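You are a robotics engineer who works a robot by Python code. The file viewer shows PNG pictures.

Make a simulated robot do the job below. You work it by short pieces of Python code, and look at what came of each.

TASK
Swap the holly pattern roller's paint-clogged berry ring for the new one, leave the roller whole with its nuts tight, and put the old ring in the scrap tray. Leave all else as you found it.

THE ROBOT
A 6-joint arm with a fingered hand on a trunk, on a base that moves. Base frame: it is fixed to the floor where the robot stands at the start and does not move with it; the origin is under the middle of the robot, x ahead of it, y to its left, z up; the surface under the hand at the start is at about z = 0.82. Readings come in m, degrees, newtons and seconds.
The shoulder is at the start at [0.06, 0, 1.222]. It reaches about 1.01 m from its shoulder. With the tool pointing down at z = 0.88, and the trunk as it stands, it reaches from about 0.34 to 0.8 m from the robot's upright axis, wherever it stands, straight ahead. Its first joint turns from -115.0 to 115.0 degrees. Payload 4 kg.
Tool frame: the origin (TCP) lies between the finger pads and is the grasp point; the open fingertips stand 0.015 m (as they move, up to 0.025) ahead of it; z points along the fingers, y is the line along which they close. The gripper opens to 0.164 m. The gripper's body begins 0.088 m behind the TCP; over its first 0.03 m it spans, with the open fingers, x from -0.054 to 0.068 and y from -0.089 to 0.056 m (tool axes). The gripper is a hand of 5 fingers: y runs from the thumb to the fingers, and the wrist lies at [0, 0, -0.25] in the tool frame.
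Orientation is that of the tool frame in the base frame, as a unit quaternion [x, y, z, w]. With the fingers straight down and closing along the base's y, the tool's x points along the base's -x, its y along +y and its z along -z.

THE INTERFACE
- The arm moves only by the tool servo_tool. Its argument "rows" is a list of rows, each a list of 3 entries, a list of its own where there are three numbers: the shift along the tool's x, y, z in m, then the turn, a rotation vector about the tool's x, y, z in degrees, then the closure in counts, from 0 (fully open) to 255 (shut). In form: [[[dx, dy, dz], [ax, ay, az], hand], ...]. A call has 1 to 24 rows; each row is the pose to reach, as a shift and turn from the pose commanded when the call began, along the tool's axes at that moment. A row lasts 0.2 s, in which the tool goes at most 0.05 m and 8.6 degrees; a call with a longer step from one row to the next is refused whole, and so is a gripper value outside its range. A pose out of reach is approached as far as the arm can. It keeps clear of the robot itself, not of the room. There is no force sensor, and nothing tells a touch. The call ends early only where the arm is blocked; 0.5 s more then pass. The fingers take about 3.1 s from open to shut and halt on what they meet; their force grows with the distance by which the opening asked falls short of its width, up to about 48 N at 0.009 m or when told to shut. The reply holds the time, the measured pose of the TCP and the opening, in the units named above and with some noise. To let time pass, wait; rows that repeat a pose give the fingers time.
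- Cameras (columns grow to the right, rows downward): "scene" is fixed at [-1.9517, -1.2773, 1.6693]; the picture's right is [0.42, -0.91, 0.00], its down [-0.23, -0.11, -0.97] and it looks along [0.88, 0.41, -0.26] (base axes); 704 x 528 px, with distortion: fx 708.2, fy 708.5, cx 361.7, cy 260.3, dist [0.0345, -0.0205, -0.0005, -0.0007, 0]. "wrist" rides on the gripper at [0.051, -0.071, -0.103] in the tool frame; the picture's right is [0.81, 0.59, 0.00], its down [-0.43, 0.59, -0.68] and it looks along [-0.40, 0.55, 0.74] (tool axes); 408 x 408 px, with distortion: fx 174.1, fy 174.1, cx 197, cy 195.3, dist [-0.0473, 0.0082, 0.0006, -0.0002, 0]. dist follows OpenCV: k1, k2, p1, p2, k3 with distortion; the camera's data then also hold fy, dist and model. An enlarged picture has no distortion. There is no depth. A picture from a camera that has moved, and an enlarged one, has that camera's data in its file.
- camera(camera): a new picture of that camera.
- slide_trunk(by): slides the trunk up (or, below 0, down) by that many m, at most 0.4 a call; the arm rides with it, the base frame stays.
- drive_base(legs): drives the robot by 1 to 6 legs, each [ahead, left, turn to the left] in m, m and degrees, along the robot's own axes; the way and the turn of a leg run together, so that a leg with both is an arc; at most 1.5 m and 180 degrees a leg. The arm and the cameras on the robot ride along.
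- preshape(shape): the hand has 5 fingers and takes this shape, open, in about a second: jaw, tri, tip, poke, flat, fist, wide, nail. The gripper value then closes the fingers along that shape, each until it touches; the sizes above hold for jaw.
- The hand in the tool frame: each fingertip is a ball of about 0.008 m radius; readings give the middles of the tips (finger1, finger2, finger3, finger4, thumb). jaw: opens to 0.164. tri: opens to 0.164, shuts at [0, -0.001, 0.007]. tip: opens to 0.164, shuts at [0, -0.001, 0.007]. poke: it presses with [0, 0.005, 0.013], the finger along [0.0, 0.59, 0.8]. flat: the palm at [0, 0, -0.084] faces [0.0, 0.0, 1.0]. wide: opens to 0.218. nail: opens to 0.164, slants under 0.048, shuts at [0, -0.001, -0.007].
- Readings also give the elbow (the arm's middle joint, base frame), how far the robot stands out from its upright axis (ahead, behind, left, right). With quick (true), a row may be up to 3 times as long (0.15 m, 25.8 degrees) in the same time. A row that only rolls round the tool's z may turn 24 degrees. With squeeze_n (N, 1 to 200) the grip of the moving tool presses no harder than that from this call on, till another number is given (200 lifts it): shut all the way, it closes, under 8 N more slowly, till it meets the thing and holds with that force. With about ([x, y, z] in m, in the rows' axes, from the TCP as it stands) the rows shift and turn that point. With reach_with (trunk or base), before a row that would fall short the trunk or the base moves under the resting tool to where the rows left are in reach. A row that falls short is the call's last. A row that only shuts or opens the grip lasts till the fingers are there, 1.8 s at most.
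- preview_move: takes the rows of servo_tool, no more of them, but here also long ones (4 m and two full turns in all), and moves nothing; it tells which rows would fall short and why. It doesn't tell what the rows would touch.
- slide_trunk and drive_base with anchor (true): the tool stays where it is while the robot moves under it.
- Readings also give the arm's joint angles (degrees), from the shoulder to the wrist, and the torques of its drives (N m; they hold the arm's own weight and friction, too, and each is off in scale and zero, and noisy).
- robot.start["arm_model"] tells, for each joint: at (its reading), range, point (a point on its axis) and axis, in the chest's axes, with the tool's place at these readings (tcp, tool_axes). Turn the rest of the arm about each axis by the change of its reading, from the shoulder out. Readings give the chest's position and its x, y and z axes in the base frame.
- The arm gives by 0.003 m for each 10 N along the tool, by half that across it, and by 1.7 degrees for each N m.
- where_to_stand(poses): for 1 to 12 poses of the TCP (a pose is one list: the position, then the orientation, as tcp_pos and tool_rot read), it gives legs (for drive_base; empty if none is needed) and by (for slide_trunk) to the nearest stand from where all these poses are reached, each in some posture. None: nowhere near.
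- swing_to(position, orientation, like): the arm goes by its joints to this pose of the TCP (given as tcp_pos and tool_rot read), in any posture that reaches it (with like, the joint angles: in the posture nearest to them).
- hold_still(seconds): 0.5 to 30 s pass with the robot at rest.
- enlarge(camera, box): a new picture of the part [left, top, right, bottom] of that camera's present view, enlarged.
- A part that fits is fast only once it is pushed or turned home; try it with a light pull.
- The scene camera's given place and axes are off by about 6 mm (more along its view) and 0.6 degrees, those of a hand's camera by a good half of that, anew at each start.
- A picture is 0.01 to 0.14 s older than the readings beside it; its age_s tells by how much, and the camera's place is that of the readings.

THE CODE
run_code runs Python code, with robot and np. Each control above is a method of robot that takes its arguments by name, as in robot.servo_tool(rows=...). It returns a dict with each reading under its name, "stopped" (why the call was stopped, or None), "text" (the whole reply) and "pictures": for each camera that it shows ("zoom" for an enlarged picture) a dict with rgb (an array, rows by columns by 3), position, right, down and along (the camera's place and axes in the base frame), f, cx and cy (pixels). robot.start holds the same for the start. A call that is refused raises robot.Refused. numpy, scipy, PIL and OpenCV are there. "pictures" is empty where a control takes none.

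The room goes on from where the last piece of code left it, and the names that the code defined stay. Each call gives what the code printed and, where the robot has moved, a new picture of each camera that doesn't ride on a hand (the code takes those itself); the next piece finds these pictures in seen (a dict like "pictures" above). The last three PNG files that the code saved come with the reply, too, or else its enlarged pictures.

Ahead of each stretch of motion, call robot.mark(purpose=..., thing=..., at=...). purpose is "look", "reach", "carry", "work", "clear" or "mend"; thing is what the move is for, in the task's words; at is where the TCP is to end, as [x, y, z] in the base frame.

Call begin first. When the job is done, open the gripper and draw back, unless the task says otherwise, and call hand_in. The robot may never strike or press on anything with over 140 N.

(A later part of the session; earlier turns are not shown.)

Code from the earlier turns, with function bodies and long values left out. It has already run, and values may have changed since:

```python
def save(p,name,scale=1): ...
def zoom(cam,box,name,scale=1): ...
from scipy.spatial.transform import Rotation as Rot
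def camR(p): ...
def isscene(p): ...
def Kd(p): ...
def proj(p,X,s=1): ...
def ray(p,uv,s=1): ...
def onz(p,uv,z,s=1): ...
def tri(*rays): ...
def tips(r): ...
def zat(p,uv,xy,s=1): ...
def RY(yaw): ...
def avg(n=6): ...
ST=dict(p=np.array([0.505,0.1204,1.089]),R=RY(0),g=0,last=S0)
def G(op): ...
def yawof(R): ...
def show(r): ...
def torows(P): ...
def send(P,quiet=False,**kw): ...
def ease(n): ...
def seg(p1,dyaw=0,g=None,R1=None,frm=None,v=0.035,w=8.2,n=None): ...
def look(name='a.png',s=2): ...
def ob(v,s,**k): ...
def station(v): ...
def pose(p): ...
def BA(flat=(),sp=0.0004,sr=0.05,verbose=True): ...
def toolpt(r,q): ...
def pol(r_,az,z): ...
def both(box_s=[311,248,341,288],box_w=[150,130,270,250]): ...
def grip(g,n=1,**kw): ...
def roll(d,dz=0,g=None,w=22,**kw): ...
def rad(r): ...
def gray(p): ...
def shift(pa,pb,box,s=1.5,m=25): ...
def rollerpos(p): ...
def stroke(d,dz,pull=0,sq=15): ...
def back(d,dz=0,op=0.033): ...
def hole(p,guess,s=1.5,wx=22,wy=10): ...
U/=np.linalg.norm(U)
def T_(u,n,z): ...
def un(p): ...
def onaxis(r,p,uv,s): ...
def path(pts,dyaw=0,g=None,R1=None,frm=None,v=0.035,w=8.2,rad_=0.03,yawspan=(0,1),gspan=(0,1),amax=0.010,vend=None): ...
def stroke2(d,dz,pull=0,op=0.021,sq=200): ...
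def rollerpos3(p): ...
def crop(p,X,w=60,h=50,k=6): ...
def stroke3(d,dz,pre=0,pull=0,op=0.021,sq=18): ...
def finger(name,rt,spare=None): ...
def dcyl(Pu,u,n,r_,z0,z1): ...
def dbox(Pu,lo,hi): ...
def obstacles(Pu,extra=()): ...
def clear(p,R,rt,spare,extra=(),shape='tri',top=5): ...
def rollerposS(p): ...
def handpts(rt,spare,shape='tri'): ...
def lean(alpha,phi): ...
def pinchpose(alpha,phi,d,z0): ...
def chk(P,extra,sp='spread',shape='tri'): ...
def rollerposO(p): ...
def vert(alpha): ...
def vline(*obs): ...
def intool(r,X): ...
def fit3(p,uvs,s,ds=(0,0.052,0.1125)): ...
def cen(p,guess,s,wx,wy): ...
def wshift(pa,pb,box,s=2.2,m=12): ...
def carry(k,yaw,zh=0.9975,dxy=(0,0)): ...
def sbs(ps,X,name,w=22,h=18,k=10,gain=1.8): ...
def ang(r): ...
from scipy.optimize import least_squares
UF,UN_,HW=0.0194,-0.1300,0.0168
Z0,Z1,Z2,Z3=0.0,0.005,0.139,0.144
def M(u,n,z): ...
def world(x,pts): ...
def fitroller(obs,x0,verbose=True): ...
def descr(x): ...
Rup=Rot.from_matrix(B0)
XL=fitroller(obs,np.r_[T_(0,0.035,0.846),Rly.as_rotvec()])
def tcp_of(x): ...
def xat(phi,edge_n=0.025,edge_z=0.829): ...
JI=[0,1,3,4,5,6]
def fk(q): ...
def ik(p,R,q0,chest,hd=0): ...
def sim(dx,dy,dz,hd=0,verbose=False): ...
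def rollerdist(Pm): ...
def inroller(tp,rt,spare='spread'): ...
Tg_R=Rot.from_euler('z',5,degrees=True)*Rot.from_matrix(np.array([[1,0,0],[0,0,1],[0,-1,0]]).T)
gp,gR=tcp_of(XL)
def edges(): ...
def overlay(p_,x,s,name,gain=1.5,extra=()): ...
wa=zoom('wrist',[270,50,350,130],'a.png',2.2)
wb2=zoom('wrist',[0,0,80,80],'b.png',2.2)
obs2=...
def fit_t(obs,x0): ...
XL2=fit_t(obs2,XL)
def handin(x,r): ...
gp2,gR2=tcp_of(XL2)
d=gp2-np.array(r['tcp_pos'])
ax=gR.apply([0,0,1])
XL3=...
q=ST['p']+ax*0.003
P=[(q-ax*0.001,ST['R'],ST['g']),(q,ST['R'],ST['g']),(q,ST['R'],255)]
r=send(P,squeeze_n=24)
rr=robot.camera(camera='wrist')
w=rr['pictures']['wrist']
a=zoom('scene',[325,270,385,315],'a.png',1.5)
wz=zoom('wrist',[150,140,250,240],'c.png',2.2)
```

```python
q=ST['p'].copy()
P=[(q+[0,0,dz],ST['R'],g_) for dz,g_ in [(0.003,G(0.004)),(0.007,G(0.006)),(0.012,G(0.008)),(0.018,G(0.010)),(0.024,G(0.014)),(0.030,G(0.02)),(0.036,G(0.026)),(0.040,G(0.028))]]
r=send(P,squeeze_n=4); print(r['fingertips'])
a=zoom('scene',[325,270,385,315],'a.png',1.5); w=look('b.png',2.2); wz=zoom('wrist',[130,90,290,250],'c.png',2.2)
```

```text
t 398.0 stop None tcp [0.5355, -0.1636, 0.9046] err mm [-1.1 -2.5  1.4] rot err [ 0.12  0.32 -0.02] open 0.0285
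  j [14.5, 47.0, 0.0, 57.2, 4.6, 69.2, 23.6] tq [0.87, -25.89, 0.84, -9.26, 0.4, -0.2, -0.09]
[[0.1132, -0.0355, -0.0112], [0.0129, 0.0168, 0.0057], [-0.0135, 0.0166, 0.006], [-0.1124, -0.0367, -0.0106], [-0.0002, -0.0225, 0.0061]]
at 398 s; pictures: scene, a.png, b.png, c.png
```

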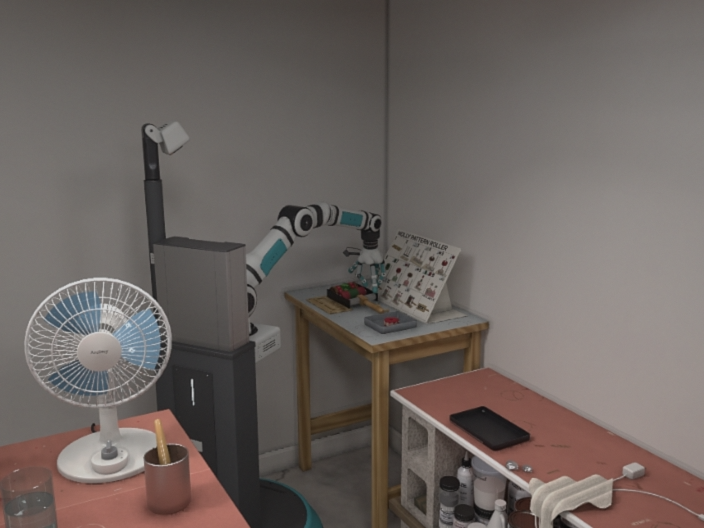

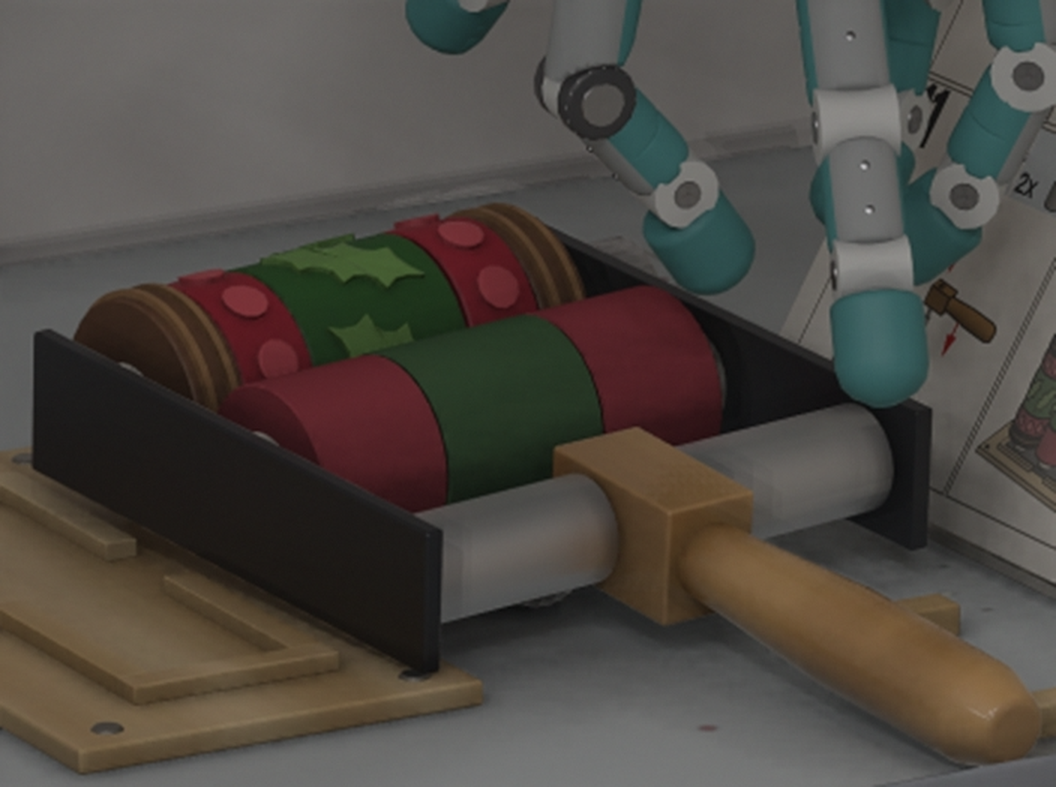

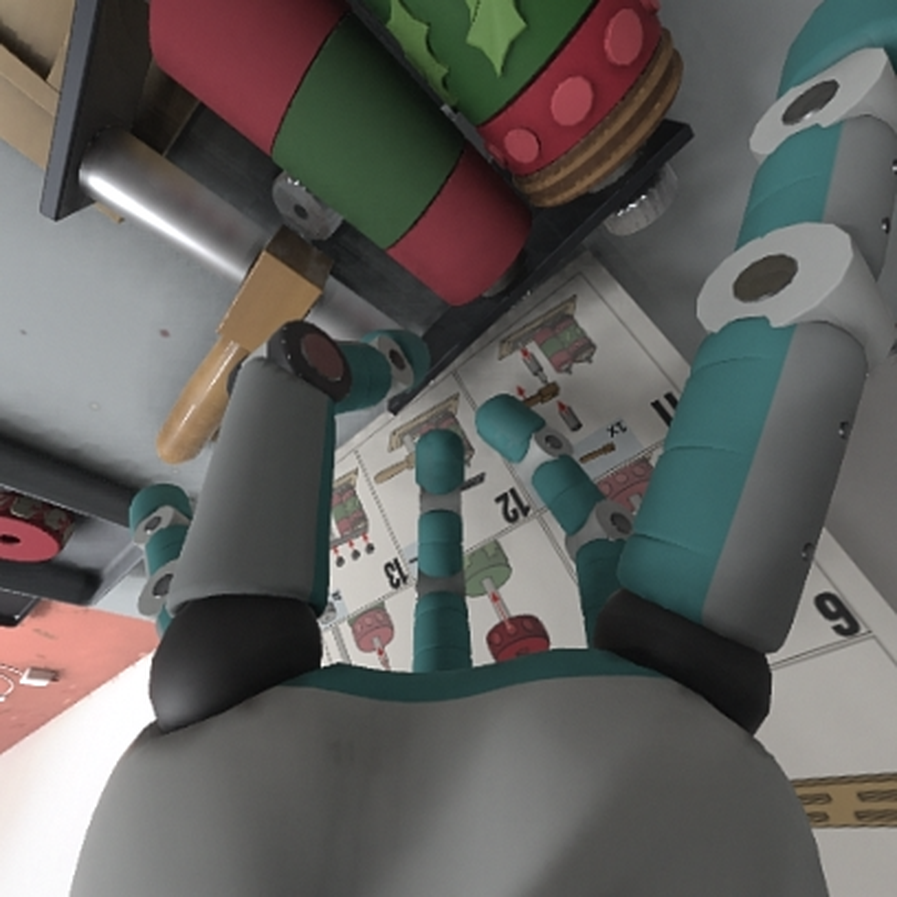

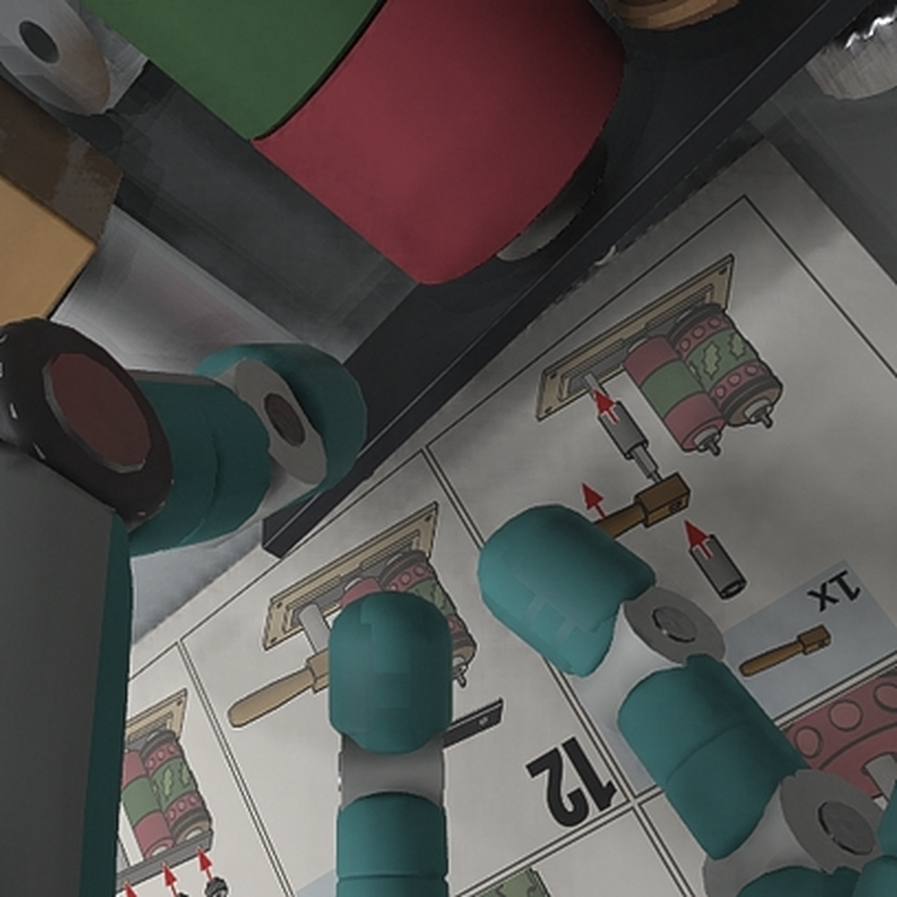

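```python
wa=zoom('wrist',[260,20,340,100],'a.png',2.2); wb2=zoom('wrist',[0,40,80,120],'b.png',2.2)
obs=[(a,1.5,(UF,-HW,Z0),(34,333)),(a,1.5,(UF,-HW,Z1),(51,329)),(a,1.5,(UN_,-HW,Z0),(421,533)),(a,1.5,(UN_,-HW,Z1),(442,529)),(a,1.5,(UN_,HW,Z0),(419,674)),(a,1.5,(UF,HW,Z0),(33,468)),
 (a,1.5,(UN_,-HW,Z3),(932,407)),(a,1.5,(UN_,HW,Z3),(927,544)),(a,1.5,(UN_,HW,Z2),(910,549)),
 (wz,2.2,(UN_,-HW,Z2),(262,542)),(wz,2.2,(UN_,-HW,Z3),(282,559)),(w,2.2,(UF,-HW,Z3),(694,137)),(w,2.2,(UN_,-HW,Z0),(40,211)),(w,2.2,(UN_,-HW,Z1),(56,220))]
XL=fitroller(obs,XL); descr(XL)
Ht,e=tri(ray(a,(1012,725),1.5),ray(w,(171,455),2.2)); print('handle tip',np.round(un(Ht)*1000,1),e,'in roller',np.round(Rot.from_rotvec(XL[3:]).inv().apply(Ht-XL[:3])*[1,-1,1]*1000,1))
print('nut3',np.round(un(onz(w,(301,211),0.8347,2.2))*1000,1))
overlay(w,XL,2.2,'c.png')
```

```text
res mm [-0.1 -0.1  0.  -0.1  1.1  0.   0.4 -0.1  0.6  0.2 -0.6  0.4  0.3 -0.  -0.   0.2 -0.   0.1  0.2  0.6  0.3 -0.5  0.3  0.3 -1.2 -0.9  0.1 -0. ]
u axis [ 0.9862 -0.1468  0.077 ]
rod axis [0.1459 0.9892 0.017 ]
bot far +n [ -3.3  17.9 836.2]
bot near +n [-150.6   39.8  824.7]
bot far -n [ -5.9  17.7 869.7]
bot near -n [-153.2   39.6  858.2]
top far [ 16.4 160.2 855.4]
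top near [-130.9  182.2  843.9]
handle tip [-261.1  125.4  830.9] [0.0002, 0.0002] in roller [-251.     2.4   68.6]
nut3 [-100.3   96.8  834.7]
at 398 s; pictures: a.png, b.png, c.png
```

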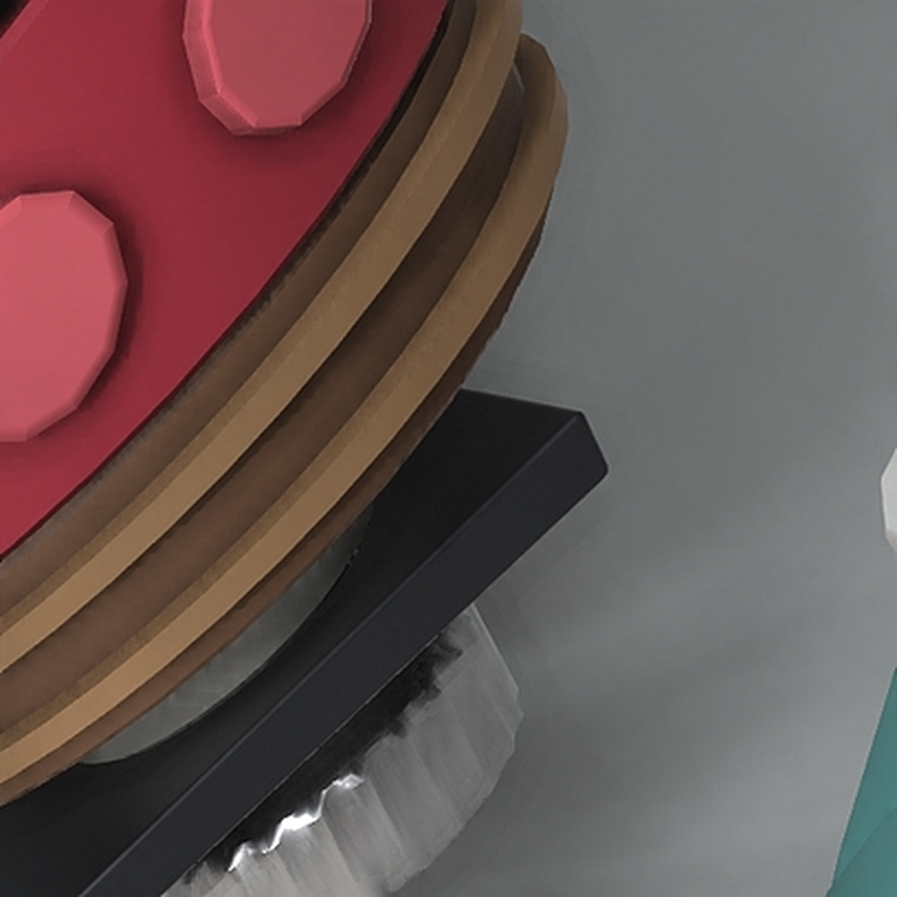

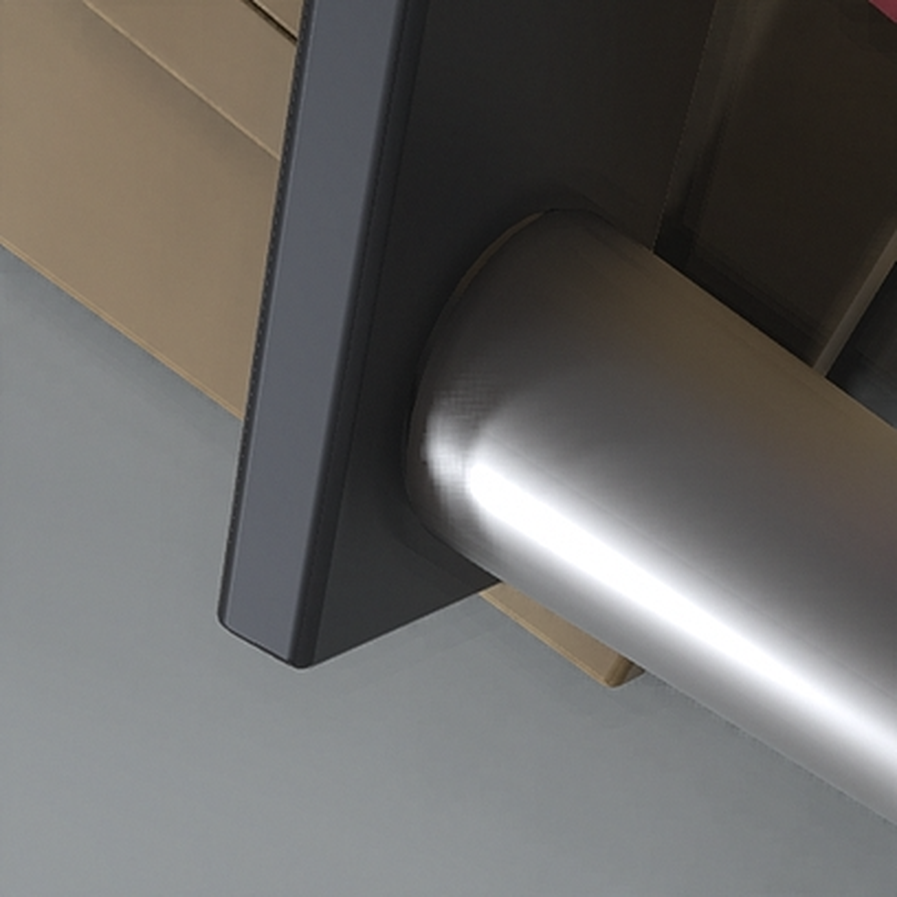

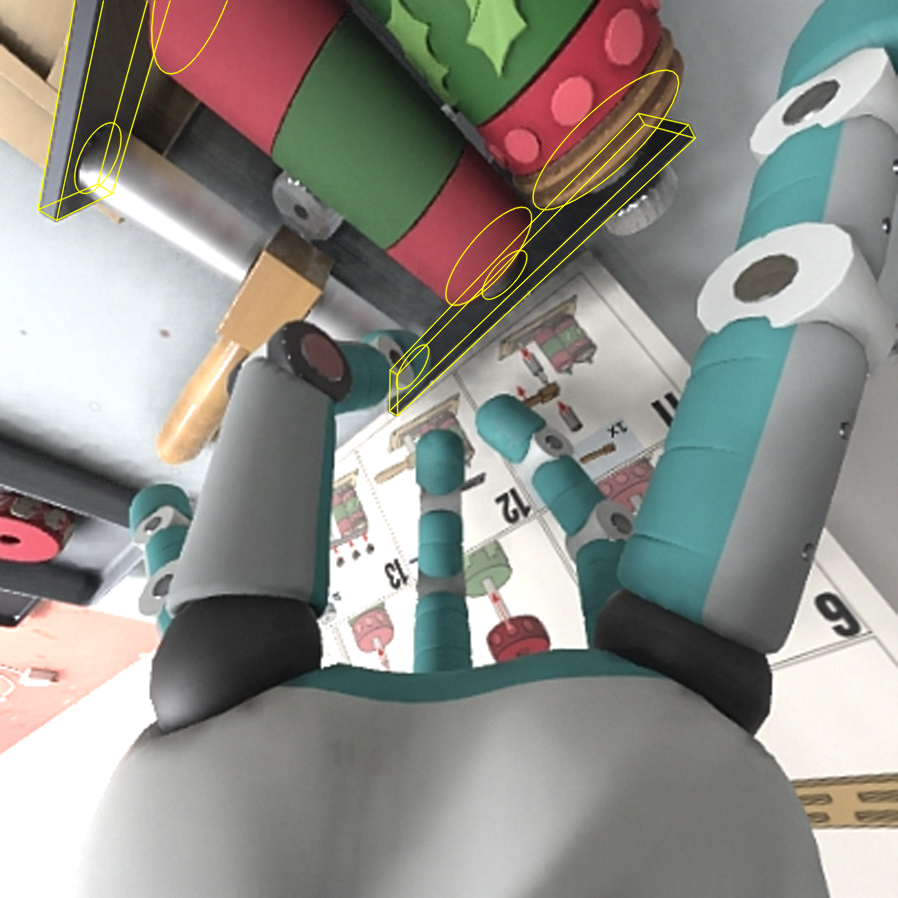

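```python
Tg_p=M(-0.0872,-0.0065,0.1426)
gp,gR=tcp_of(XL); print(np.round(un(gp)*1000,1),yawof(gR), handin(XL,r))
def pivot(x,dphi,edge=None,yaw=0,dp=(0,0,0)):
    R0_=Rot.from_rotvec(x[3:6]); E=world(x,M(-0.087,HW,0))[0] if edge is None else edge
    R1_=Rot.from_euler('z',yaw,degrees=True)*R0_*Rot.from_euler('x',-dphi,degrees=True)
    return np.r_[E+np.array(dp)-R1_.apply(M(-0.087,HW,0)),R1_.as_rotvec()]
descr(pivot(XL,89))
CH=np.array(r['chest position'])
def simtraj(traj,q0=None,verbose=True):
    q=np.array(r['joint angles'] if q0 is None else q0,float); Q=[]
    for p_,R in traj:
        q,e=ik(p_,R,q,CH,0.26); Q.append(np.r_[q[JI],e])
    Q=np.array(Q); 
    if verbose: print(np.round(Q))
    return Q
simtraj([(gp-gR.apply([0,0,0.035]),gR)]+[tcp_of(pivot(XL,d_,yaw=-8.4*np.clip((d_-30)/59,0,1))) for d_ in range(0,90,8)]);
print([x for x in inroller(Tg_p,0.022)][:5])
```

```text
[-89.4 174.5 853.6] -117.01591098035286 (array([-93.9, -58.3, 134.9]), array([ -3.7, -12.6,  -3.3]))
u axis [ 0.9862 -0.1468  0.077 ]
rod axis [-0.0761  0.0117  0.997 ]
bot far +n [ -3.3  17.9 836.2]
bot near +n [-150.6   39.8  824.7]
bot far -n [ -8.2 -15.3 836.2]
bot near -n [-155.5    6.6  824.7]
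top far [-16.7   3.  979.8]
top near [-164.    24.9  968.2]
[[  16.   54.   47.    9.   76.    9.    0.]
 [  16.   56.   49.    9.   72.    9.    0.]
 [  15.   47.   63.    8.   60.    8.    0.]
 [  15.   38.   75.    7.   48.    9.    0.]
 [  14.   31.   86.    5.   36.   10.    0.]
 [  13.   25.   96.    1.   25.   14.    0.]
 [  11.   20.  105.  -15.   14.   30.    0.]
 [   9.   16.  113.  -75.    8.   91.    0.]
 [   7.   12.  120. -125.   16.  143.    0.]
 [   4.   11.  127. -138.   28.  157.    0.]
 [   1.   11.  132. -141.   42.  163.    0.]
 [  -3.   14.  136. -142.   56.  166.    0.]
 [  -6.   18.  138. -141.   70.  169.    0.]]
[(0.2, 'f1', 'pat'), (1.4, 'th', 'ink'), (1.6, 'f3', 'stud3'), (2.6, 'th', 'post'), (2.9, 'f1', 'brown')]
at 398 s; pictures: none, as the robot has not moved
```

```python
from scipy.spatial.transform import Slerp
def xsq(phi,u0=-0.021,en=0.028,ez=0.8265,yaw=0,beta=0):
    R=Rot.from_euler('z',yaw,degrees=True)*Rot.from_rotvec(U*np.radians(90-phi))*Rup*Rot.from_euler('y',beta,degrees=True)
    return np.r_[T_(u0-0.06,en,ez)-R.apply(M(-0.06,HW,0)),R.as_rotvec()]
def blend(xa,xb,s,m=M(-0.06,HW,0)):
    R=Slerp([0,1],Rot.from_rotvec([xa[3:6],xb[3:6]]))(s); E=world(xa,m)[0]*(1-s)+world(xb,m)[0]*s
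    return np.r_[E-R.apply(m),R.as_rotvec()]
print(np.round(un(world(XL,M(-0.06,HW,0))[0])*1000,1))
X35=xsq(35)
tr=[tcp_of(blend(XL,X35,s)) for s in np.linspace(0,1,6)]+[tcp_of(xsq(p_)) for p_ in range(42,92,7)]
simtraj(tr); print(np.round([un(p_) for p_,_ in tr],3))
```

```text
[-81.6  29.6 830.1]
[[  16.   56.   49.    9.   72.    9.    0.]
 [  15.   48.   62.    7.   61.   11.    0.]
 [  14.   40.   72.    3.   51.   14.    0.]
 [  13.   34.   82.   -2.   42.   20.    0.]
 [  11.   29.   90.  -10.   34.   29.    0.]
 [   9.   24.   98.  -24.   26.   44.    0.]
 [   7.   20.  105.  -44.   21.   64.    0.]
 [   5.   16.  112.  -74.   19.   94.    0.]
 [   3.   14.  118. -101.   23.  121.    0.]
 [   1.   12.  123. -118.   30.  139.    0.]
 [  -2.   12.  128. -128.   40.  149.    0.]
 [  -4.   13.  132. -134.   50.  156.    0.]
 [  -7.   16.  135. -137.   62.  161.    0.]
 [  -9.   20.  137. -138.   74.  165.    0.]]
[[-0.089  0.174  0.854]
 [-0.094  0.17   0.87 ]
 [-0.098  0.163  0.886]
 [-0.102  0.155  0.901]
 [-0.105  0.144  0.915]
 [-0.108  0.131  0.927]
 [-0.108  0.118  0.939]
 [-0.108  0.104  0.949]
 [-0.108  0.088  0.958]
 [-0.108  0.072  0.964]
 [-0.108  0.055  0.968]
 [-0.108  0.037  0.971]
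 [-0.108  0.02   0.971]
 [-0.108  0.002  0.969]]
at 398 s; pictures: none, as the robot has not moved
```

```python
off=np.array(r['tcp_pos'])-ST['p']; print(np.round(off*1000,1)); off=np.array([-0.0011,-0.0025,0.0018])
q=gp-off; ax=gR.apply([0,0,1])
P=path([q-ax*0.034,q-ax*0.002],R1=gR,v=0.009,rad_=0.006,amax=0.004,yawspan=(0,0.4),w=5)
print(len(P))
r=send(P); print(handin(XL,r))
a=zoom('scene',[325,270,385,315],'a.png',1.5); w=look('b.png',2.2); wz=zoom('wrist',[130,90,290,250],'c.png',2.2); overlay(wz,XL,2.2,'c.png')
```

```text
[-1.1 -2.5  1.4]
8
t 400.1 stop None tcp [0.5482, -0.1578, 0.855] err mm [-0.7 -2.   1.2] rot err [-0.14  0.12 -0.14] open 0.0288
  j [15.4, 55.4, 0.0, 49.7, 9.4, 72.3, 8.9] tq [1.04, -26.92, 0.74, -8.16, 0.31, -0.38, -0.11]
(array([-86.8,  -7.9, 142.7]), array([ 0. , -0.1, -0.2]))
at 400 s; pictures: scene, a.png, b.png, c.png
```

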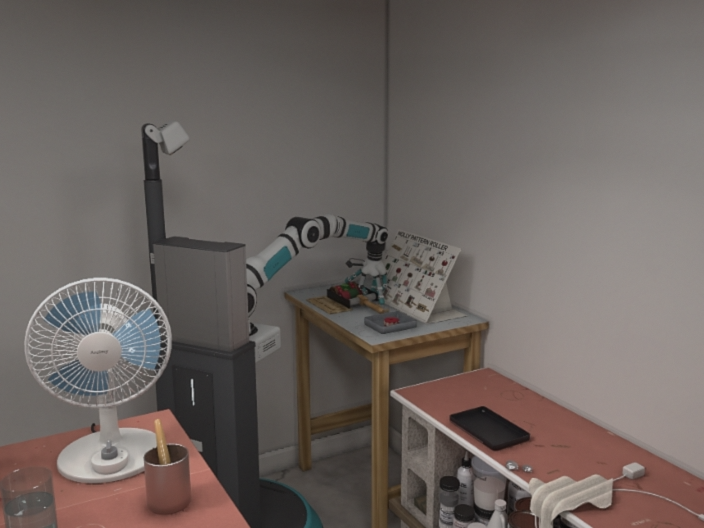

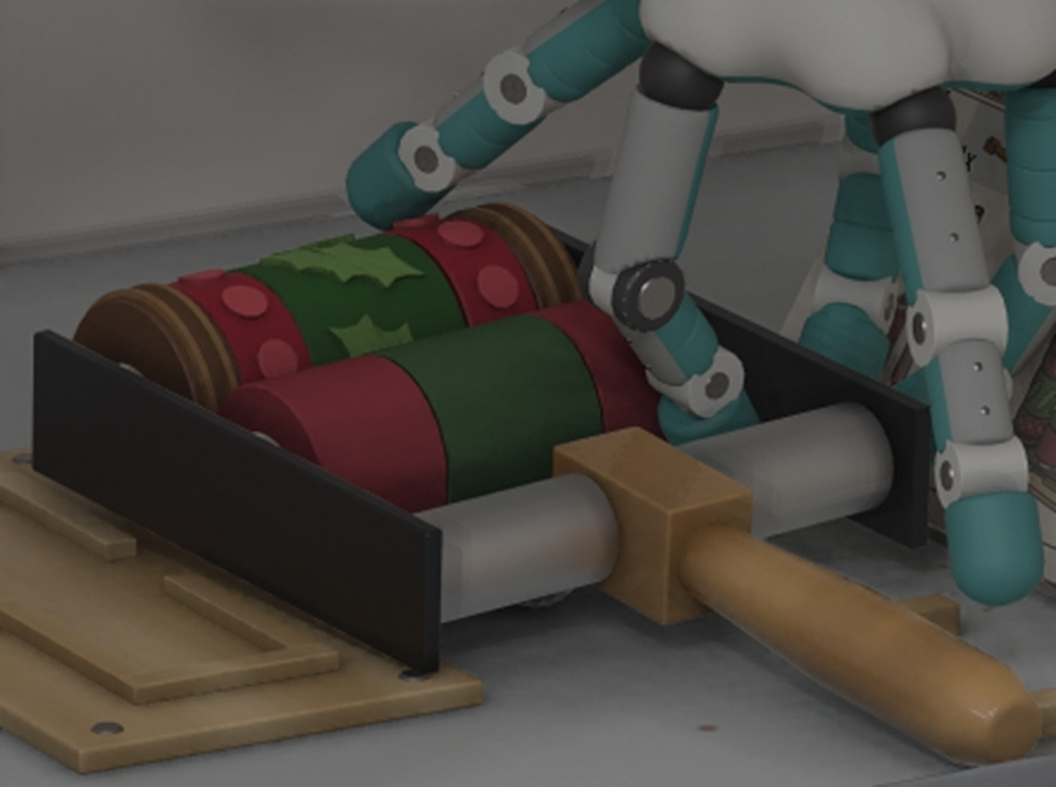

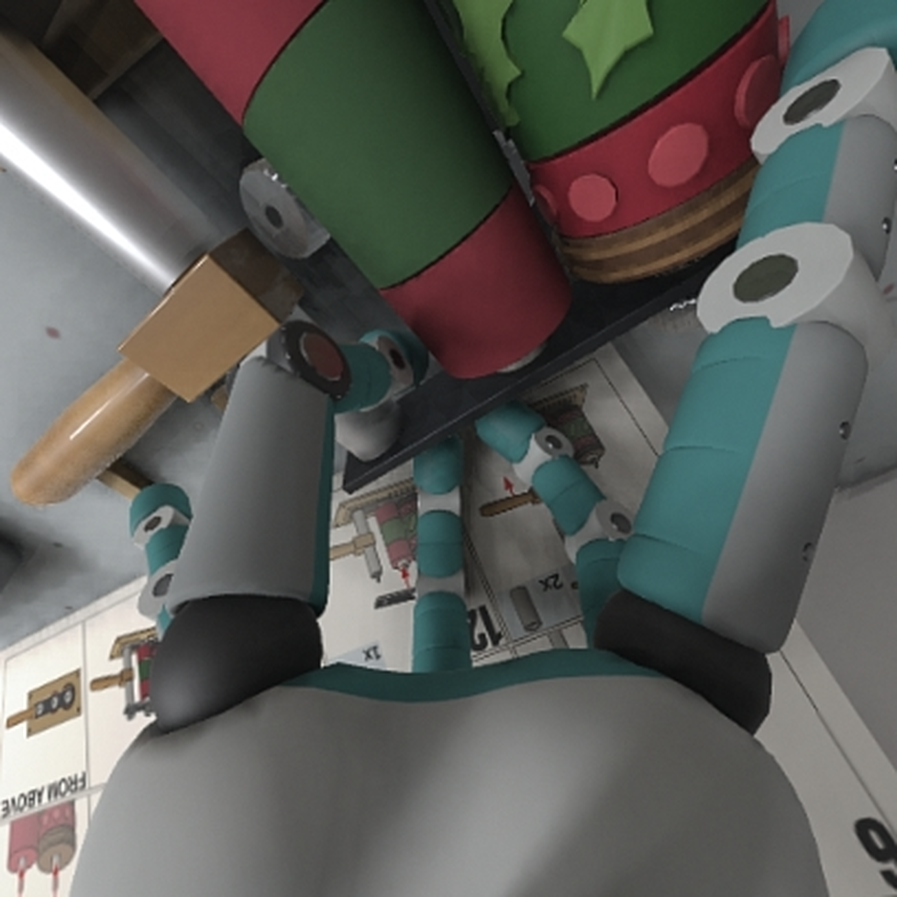

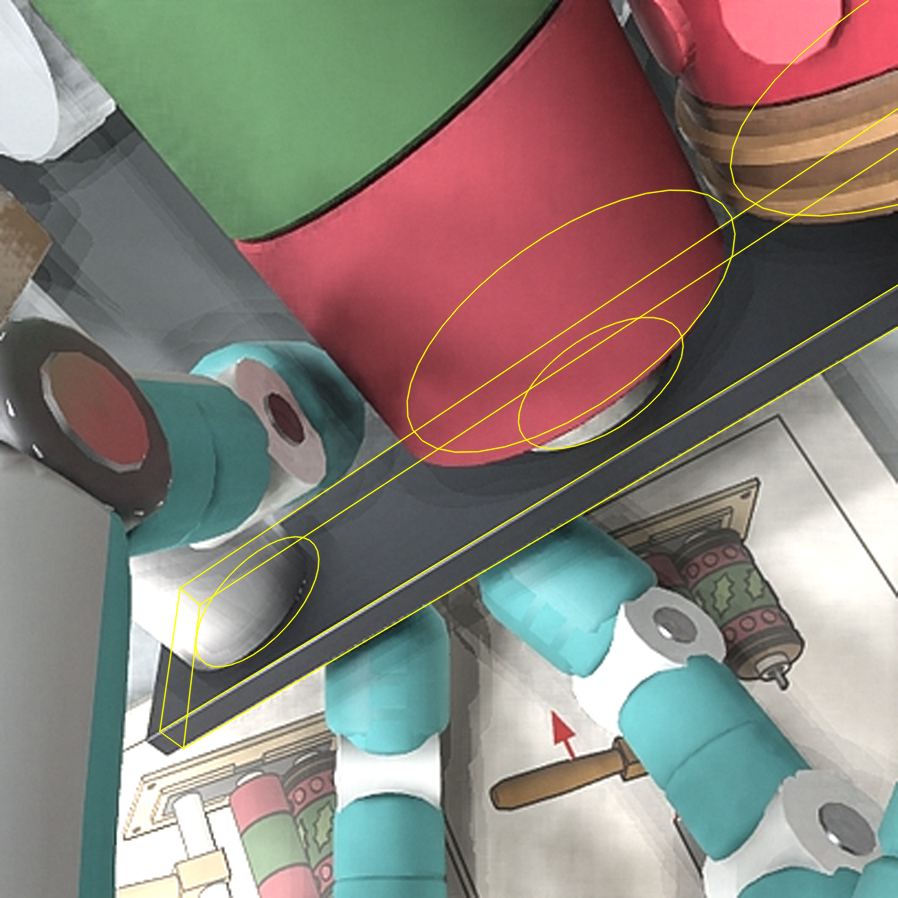

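```python
q=ST['p']+ST['R'].apply([-0.0007,0,0.0012])
r=send([(q,ST['R'],ST['g']),(q,ST['R'],G(0.004))],squeeze_n=7); print(r['fingertips'])
w0=zoom('wrist',[130,90,290,250],'c.png',2.2)
r=robot.hold_still(seconds=1.5); print(r['opening'],r['fingertips'],r['tcp_pos'])
a=zoom('scene',[325,270,385,315],'a.png',1.5); wz=zoom('wrist',[130,90,290,250],'b.png',2.2)
```

```text
t 401.8 stop None tcp [0.5474, -0.1585, 0.8556] err mm [-1.3 -2.2  3.1] rot err [-0.03  0.19 -0.23] open 0.0076
  j [15.5, 55.5, 0.0, 49.6, 9.6, 72.4, 8.9] tq [0.49, -25.71, 0.65, -8.4, 0.26, -0.24, -0.17]
[[0.1113, -0.0352, -0.0104], [0.0074, 0.0098, 0.0071], [-0.0087, 0.01, 0.0059], [-0.1074, -0.0351, -0.0061], [-0.0006, -0.0095, 0.0054]]
0.0067 [[0.1111, -0.0351, -0.0092], [0.0074, 0.0098, 0.0071], [-0.0087, 0.01, 0.0059], [-0.0896, -0.0288, 0.0048], [-0.0006, -0.0095, 0.0054]] [0.547, -0.1572, 0.8561]
at 403 s; pictures: scene, c.png, a.png, b.png
```

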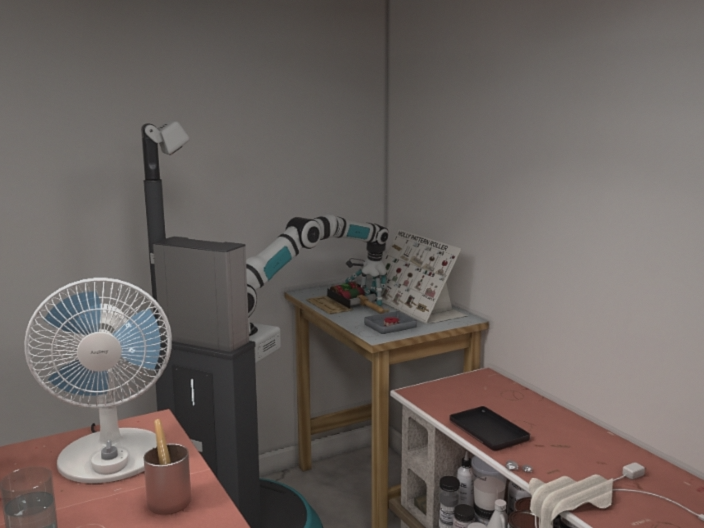

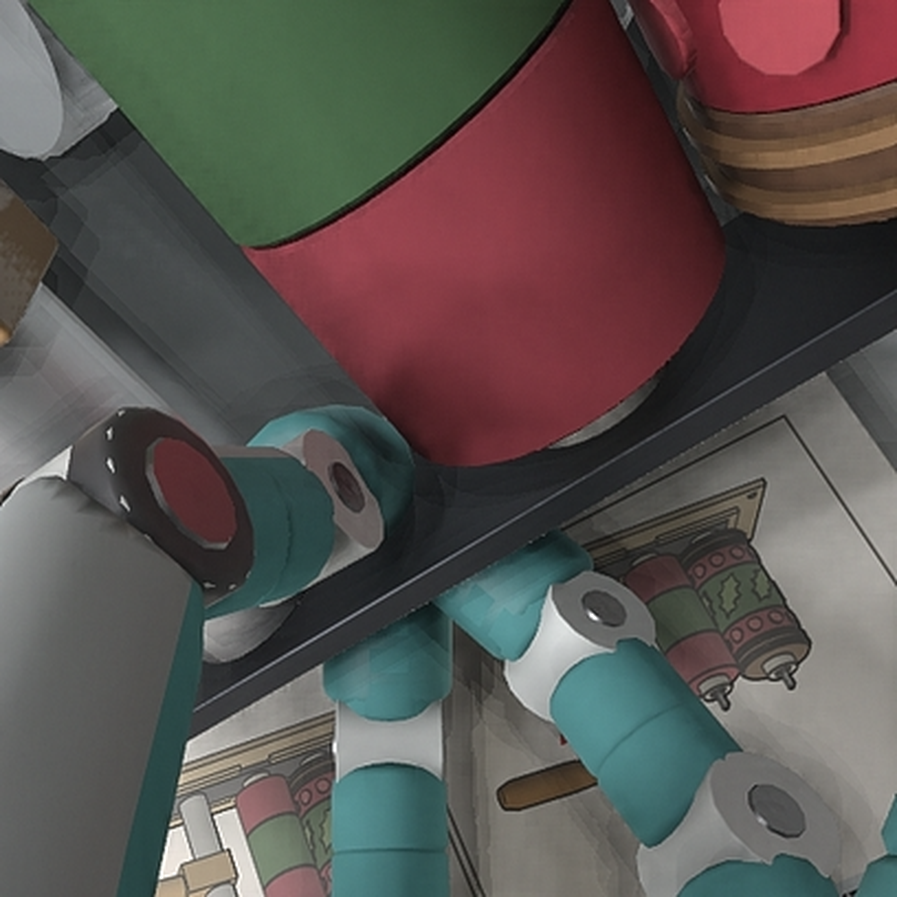

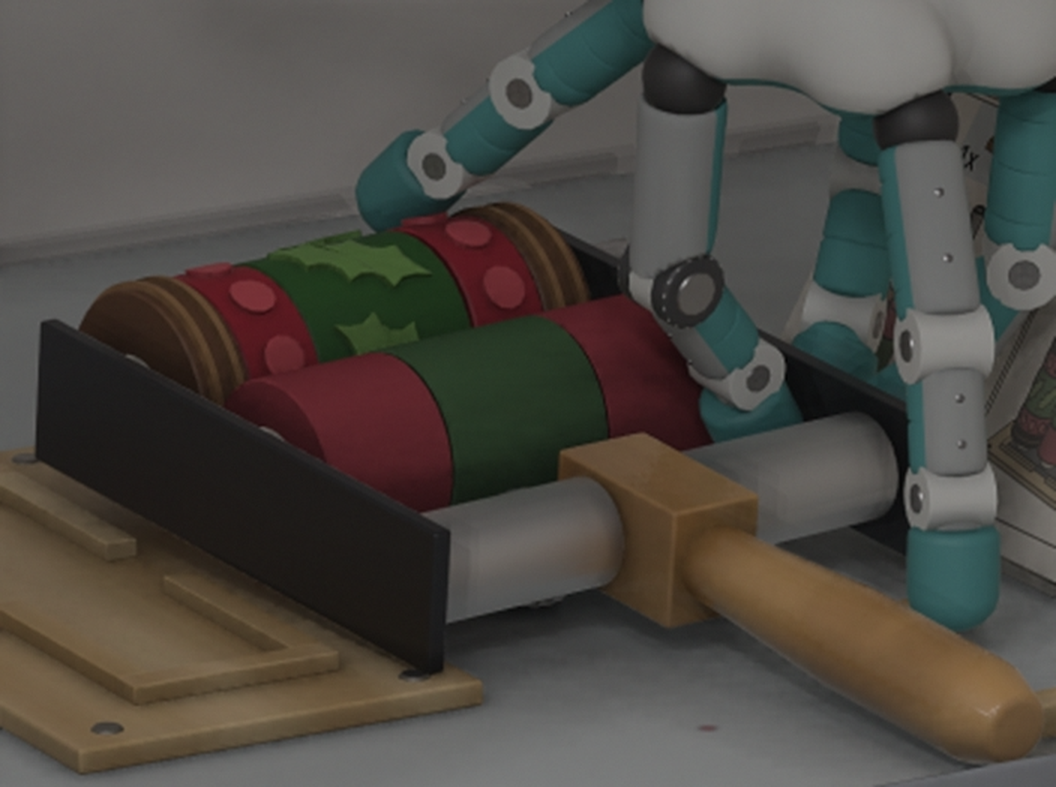

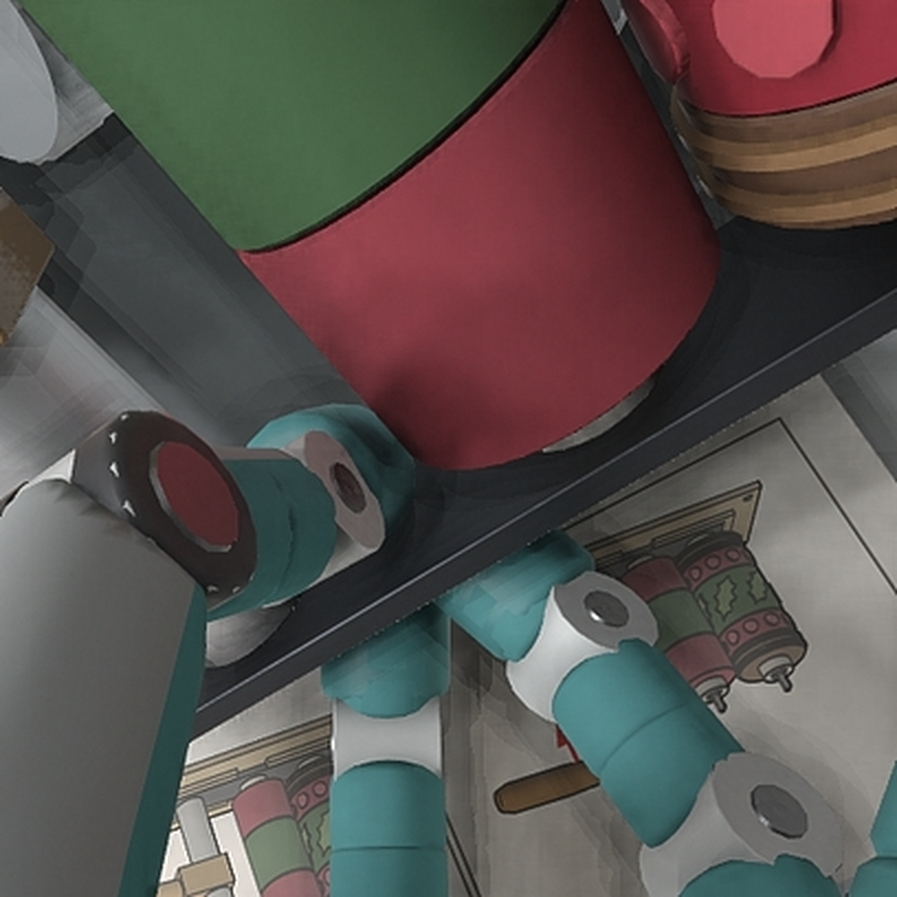

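```python
robot.mark(purpose='mend',thing='toppled roller',at=[0.3993,-0.0488,0.9661])
D0=ST['p']-tcp_of(XL)[0]; print(np.round(D0*1000,1))
def rows_for(xs): return [(tcp_of(x)[0]+D0,tcp_of(x)[1],ST['g']) for x in xs]
r=send(rows_for([blend(XL,X35,s) for s in (0.02,0.06,0.12,0.19,0.26,0.33,0.38,0.40)]),squeeze_n=9); print(r['fingertips'])
a=zoom('scene',[320,262,385,315],'a.png',1.5); wz=zoom('wrist',[130,90,290,250],'b.png',2.2); w=look('c.png',2.2)
```

```text
[ 0.7  1.8 -1.1]
t 405.2 stop None tcp [0.5335, -0.1584, 0.8853] err mm [-1.1 -1.6  0.5] rot err [ 0.01  0.24 -0.09] open 0.0041
  j [13.6, 39.9, 0.0, 73.0, 3.4, 51.4, 14.2] tq [0.73, -24.65, 0.75, -9.11, 0.24, -0.34, -0.04]
[[0.1139, -0.0369, -0.0123], [0.0063, 0.0077, 0.0064], [-0.0064, 0.0077, 0.0075], [-0.1117, -0.0361, -0.0101], [0.0, -0.0104, 0.0065]]
at 405 s; pictures: scene, a.png, b.png, c.png
```

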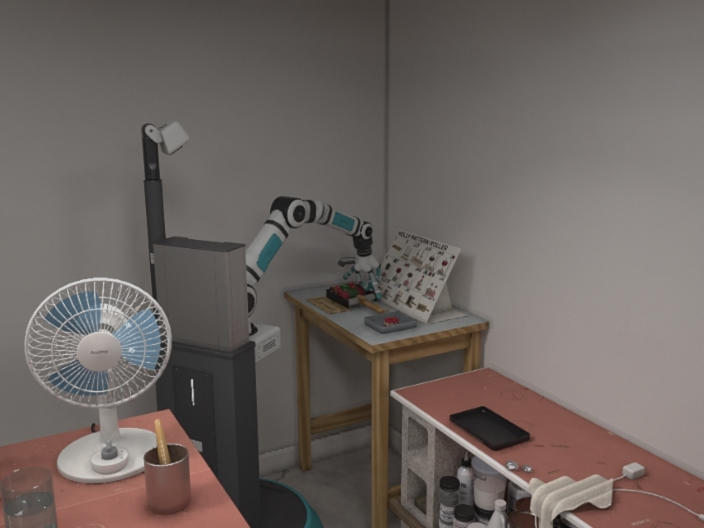

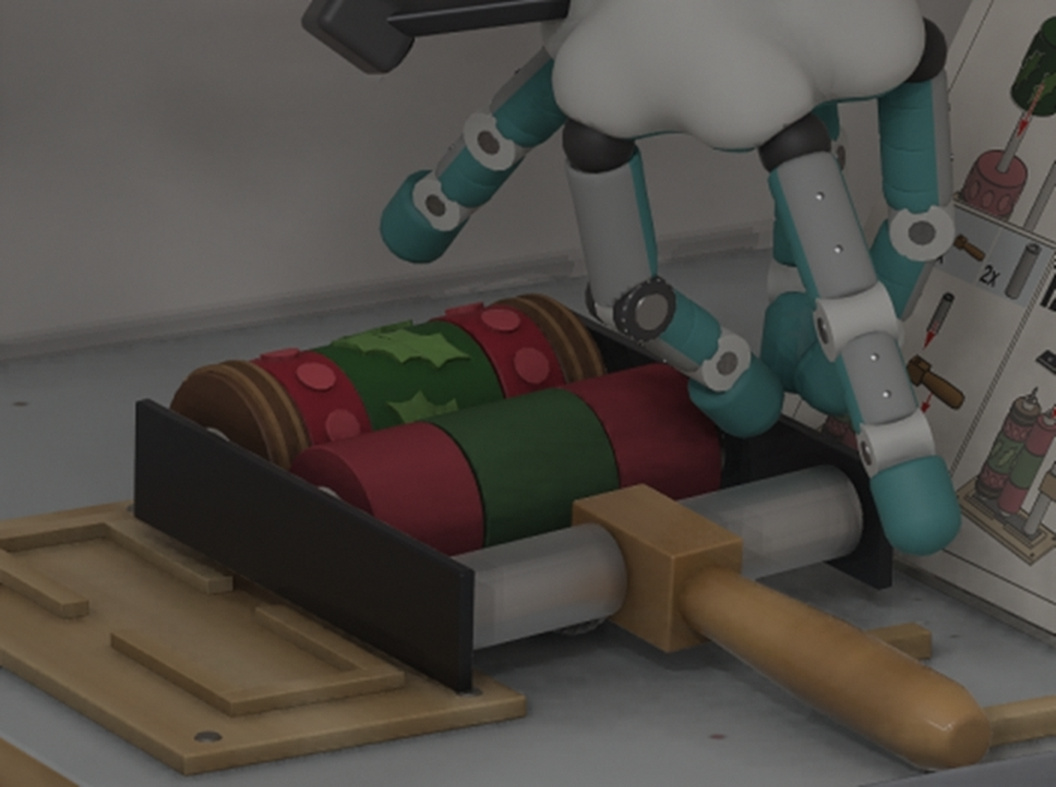

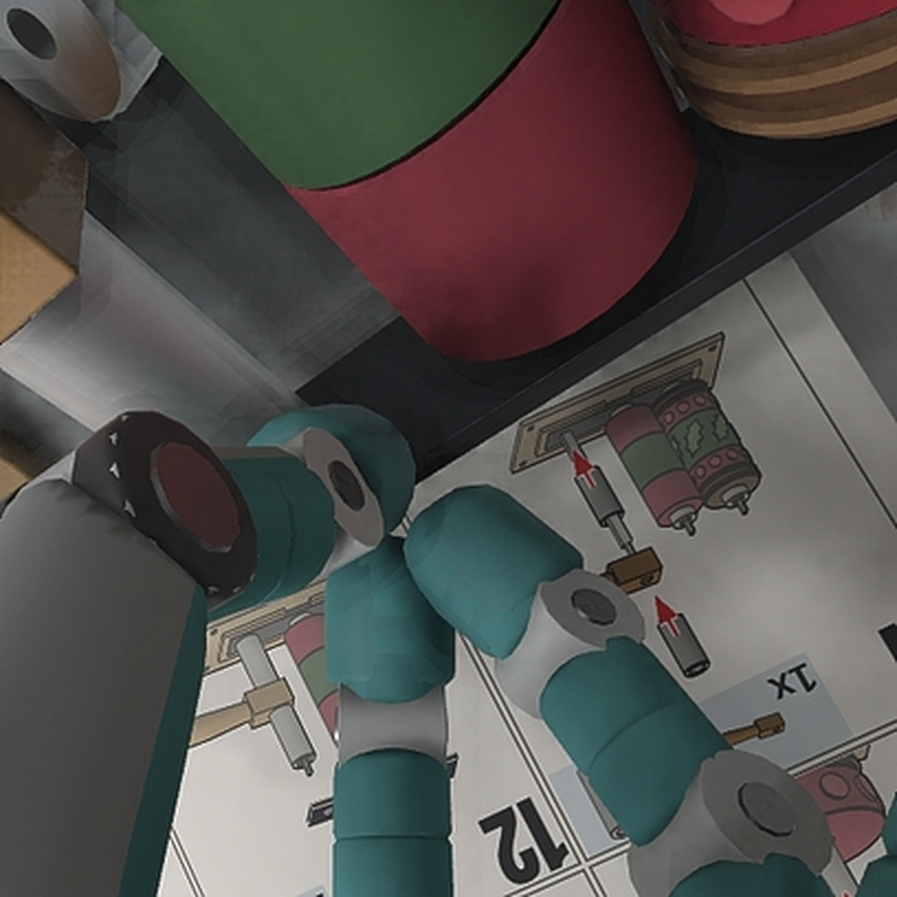

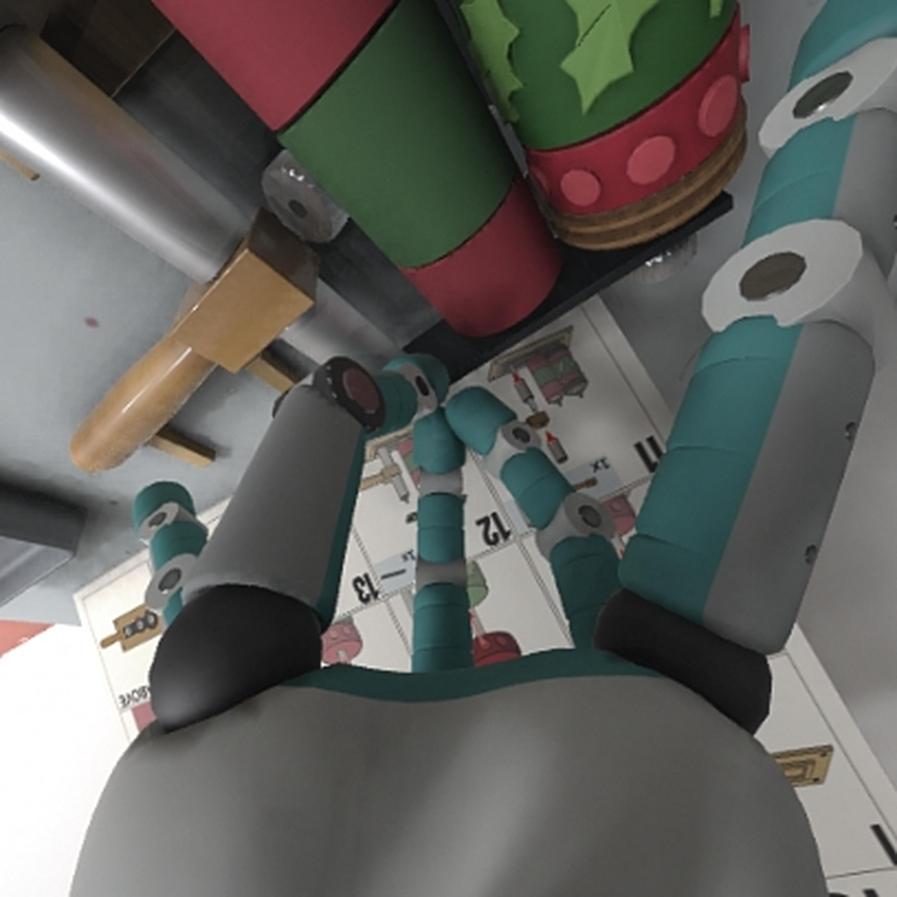

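```python
s3=zoom('scene',[325,270,385,315],'a.png',1.5); wa=zoom('wrist',[270,50,350,130],'b.png',2.2); print(yawof(ST['R']))
overlay(s3,XL,1.5,'c.png')
```

```text
-118.90118122218462
at 405 s; pictures: a.png, b.png, c.png
```

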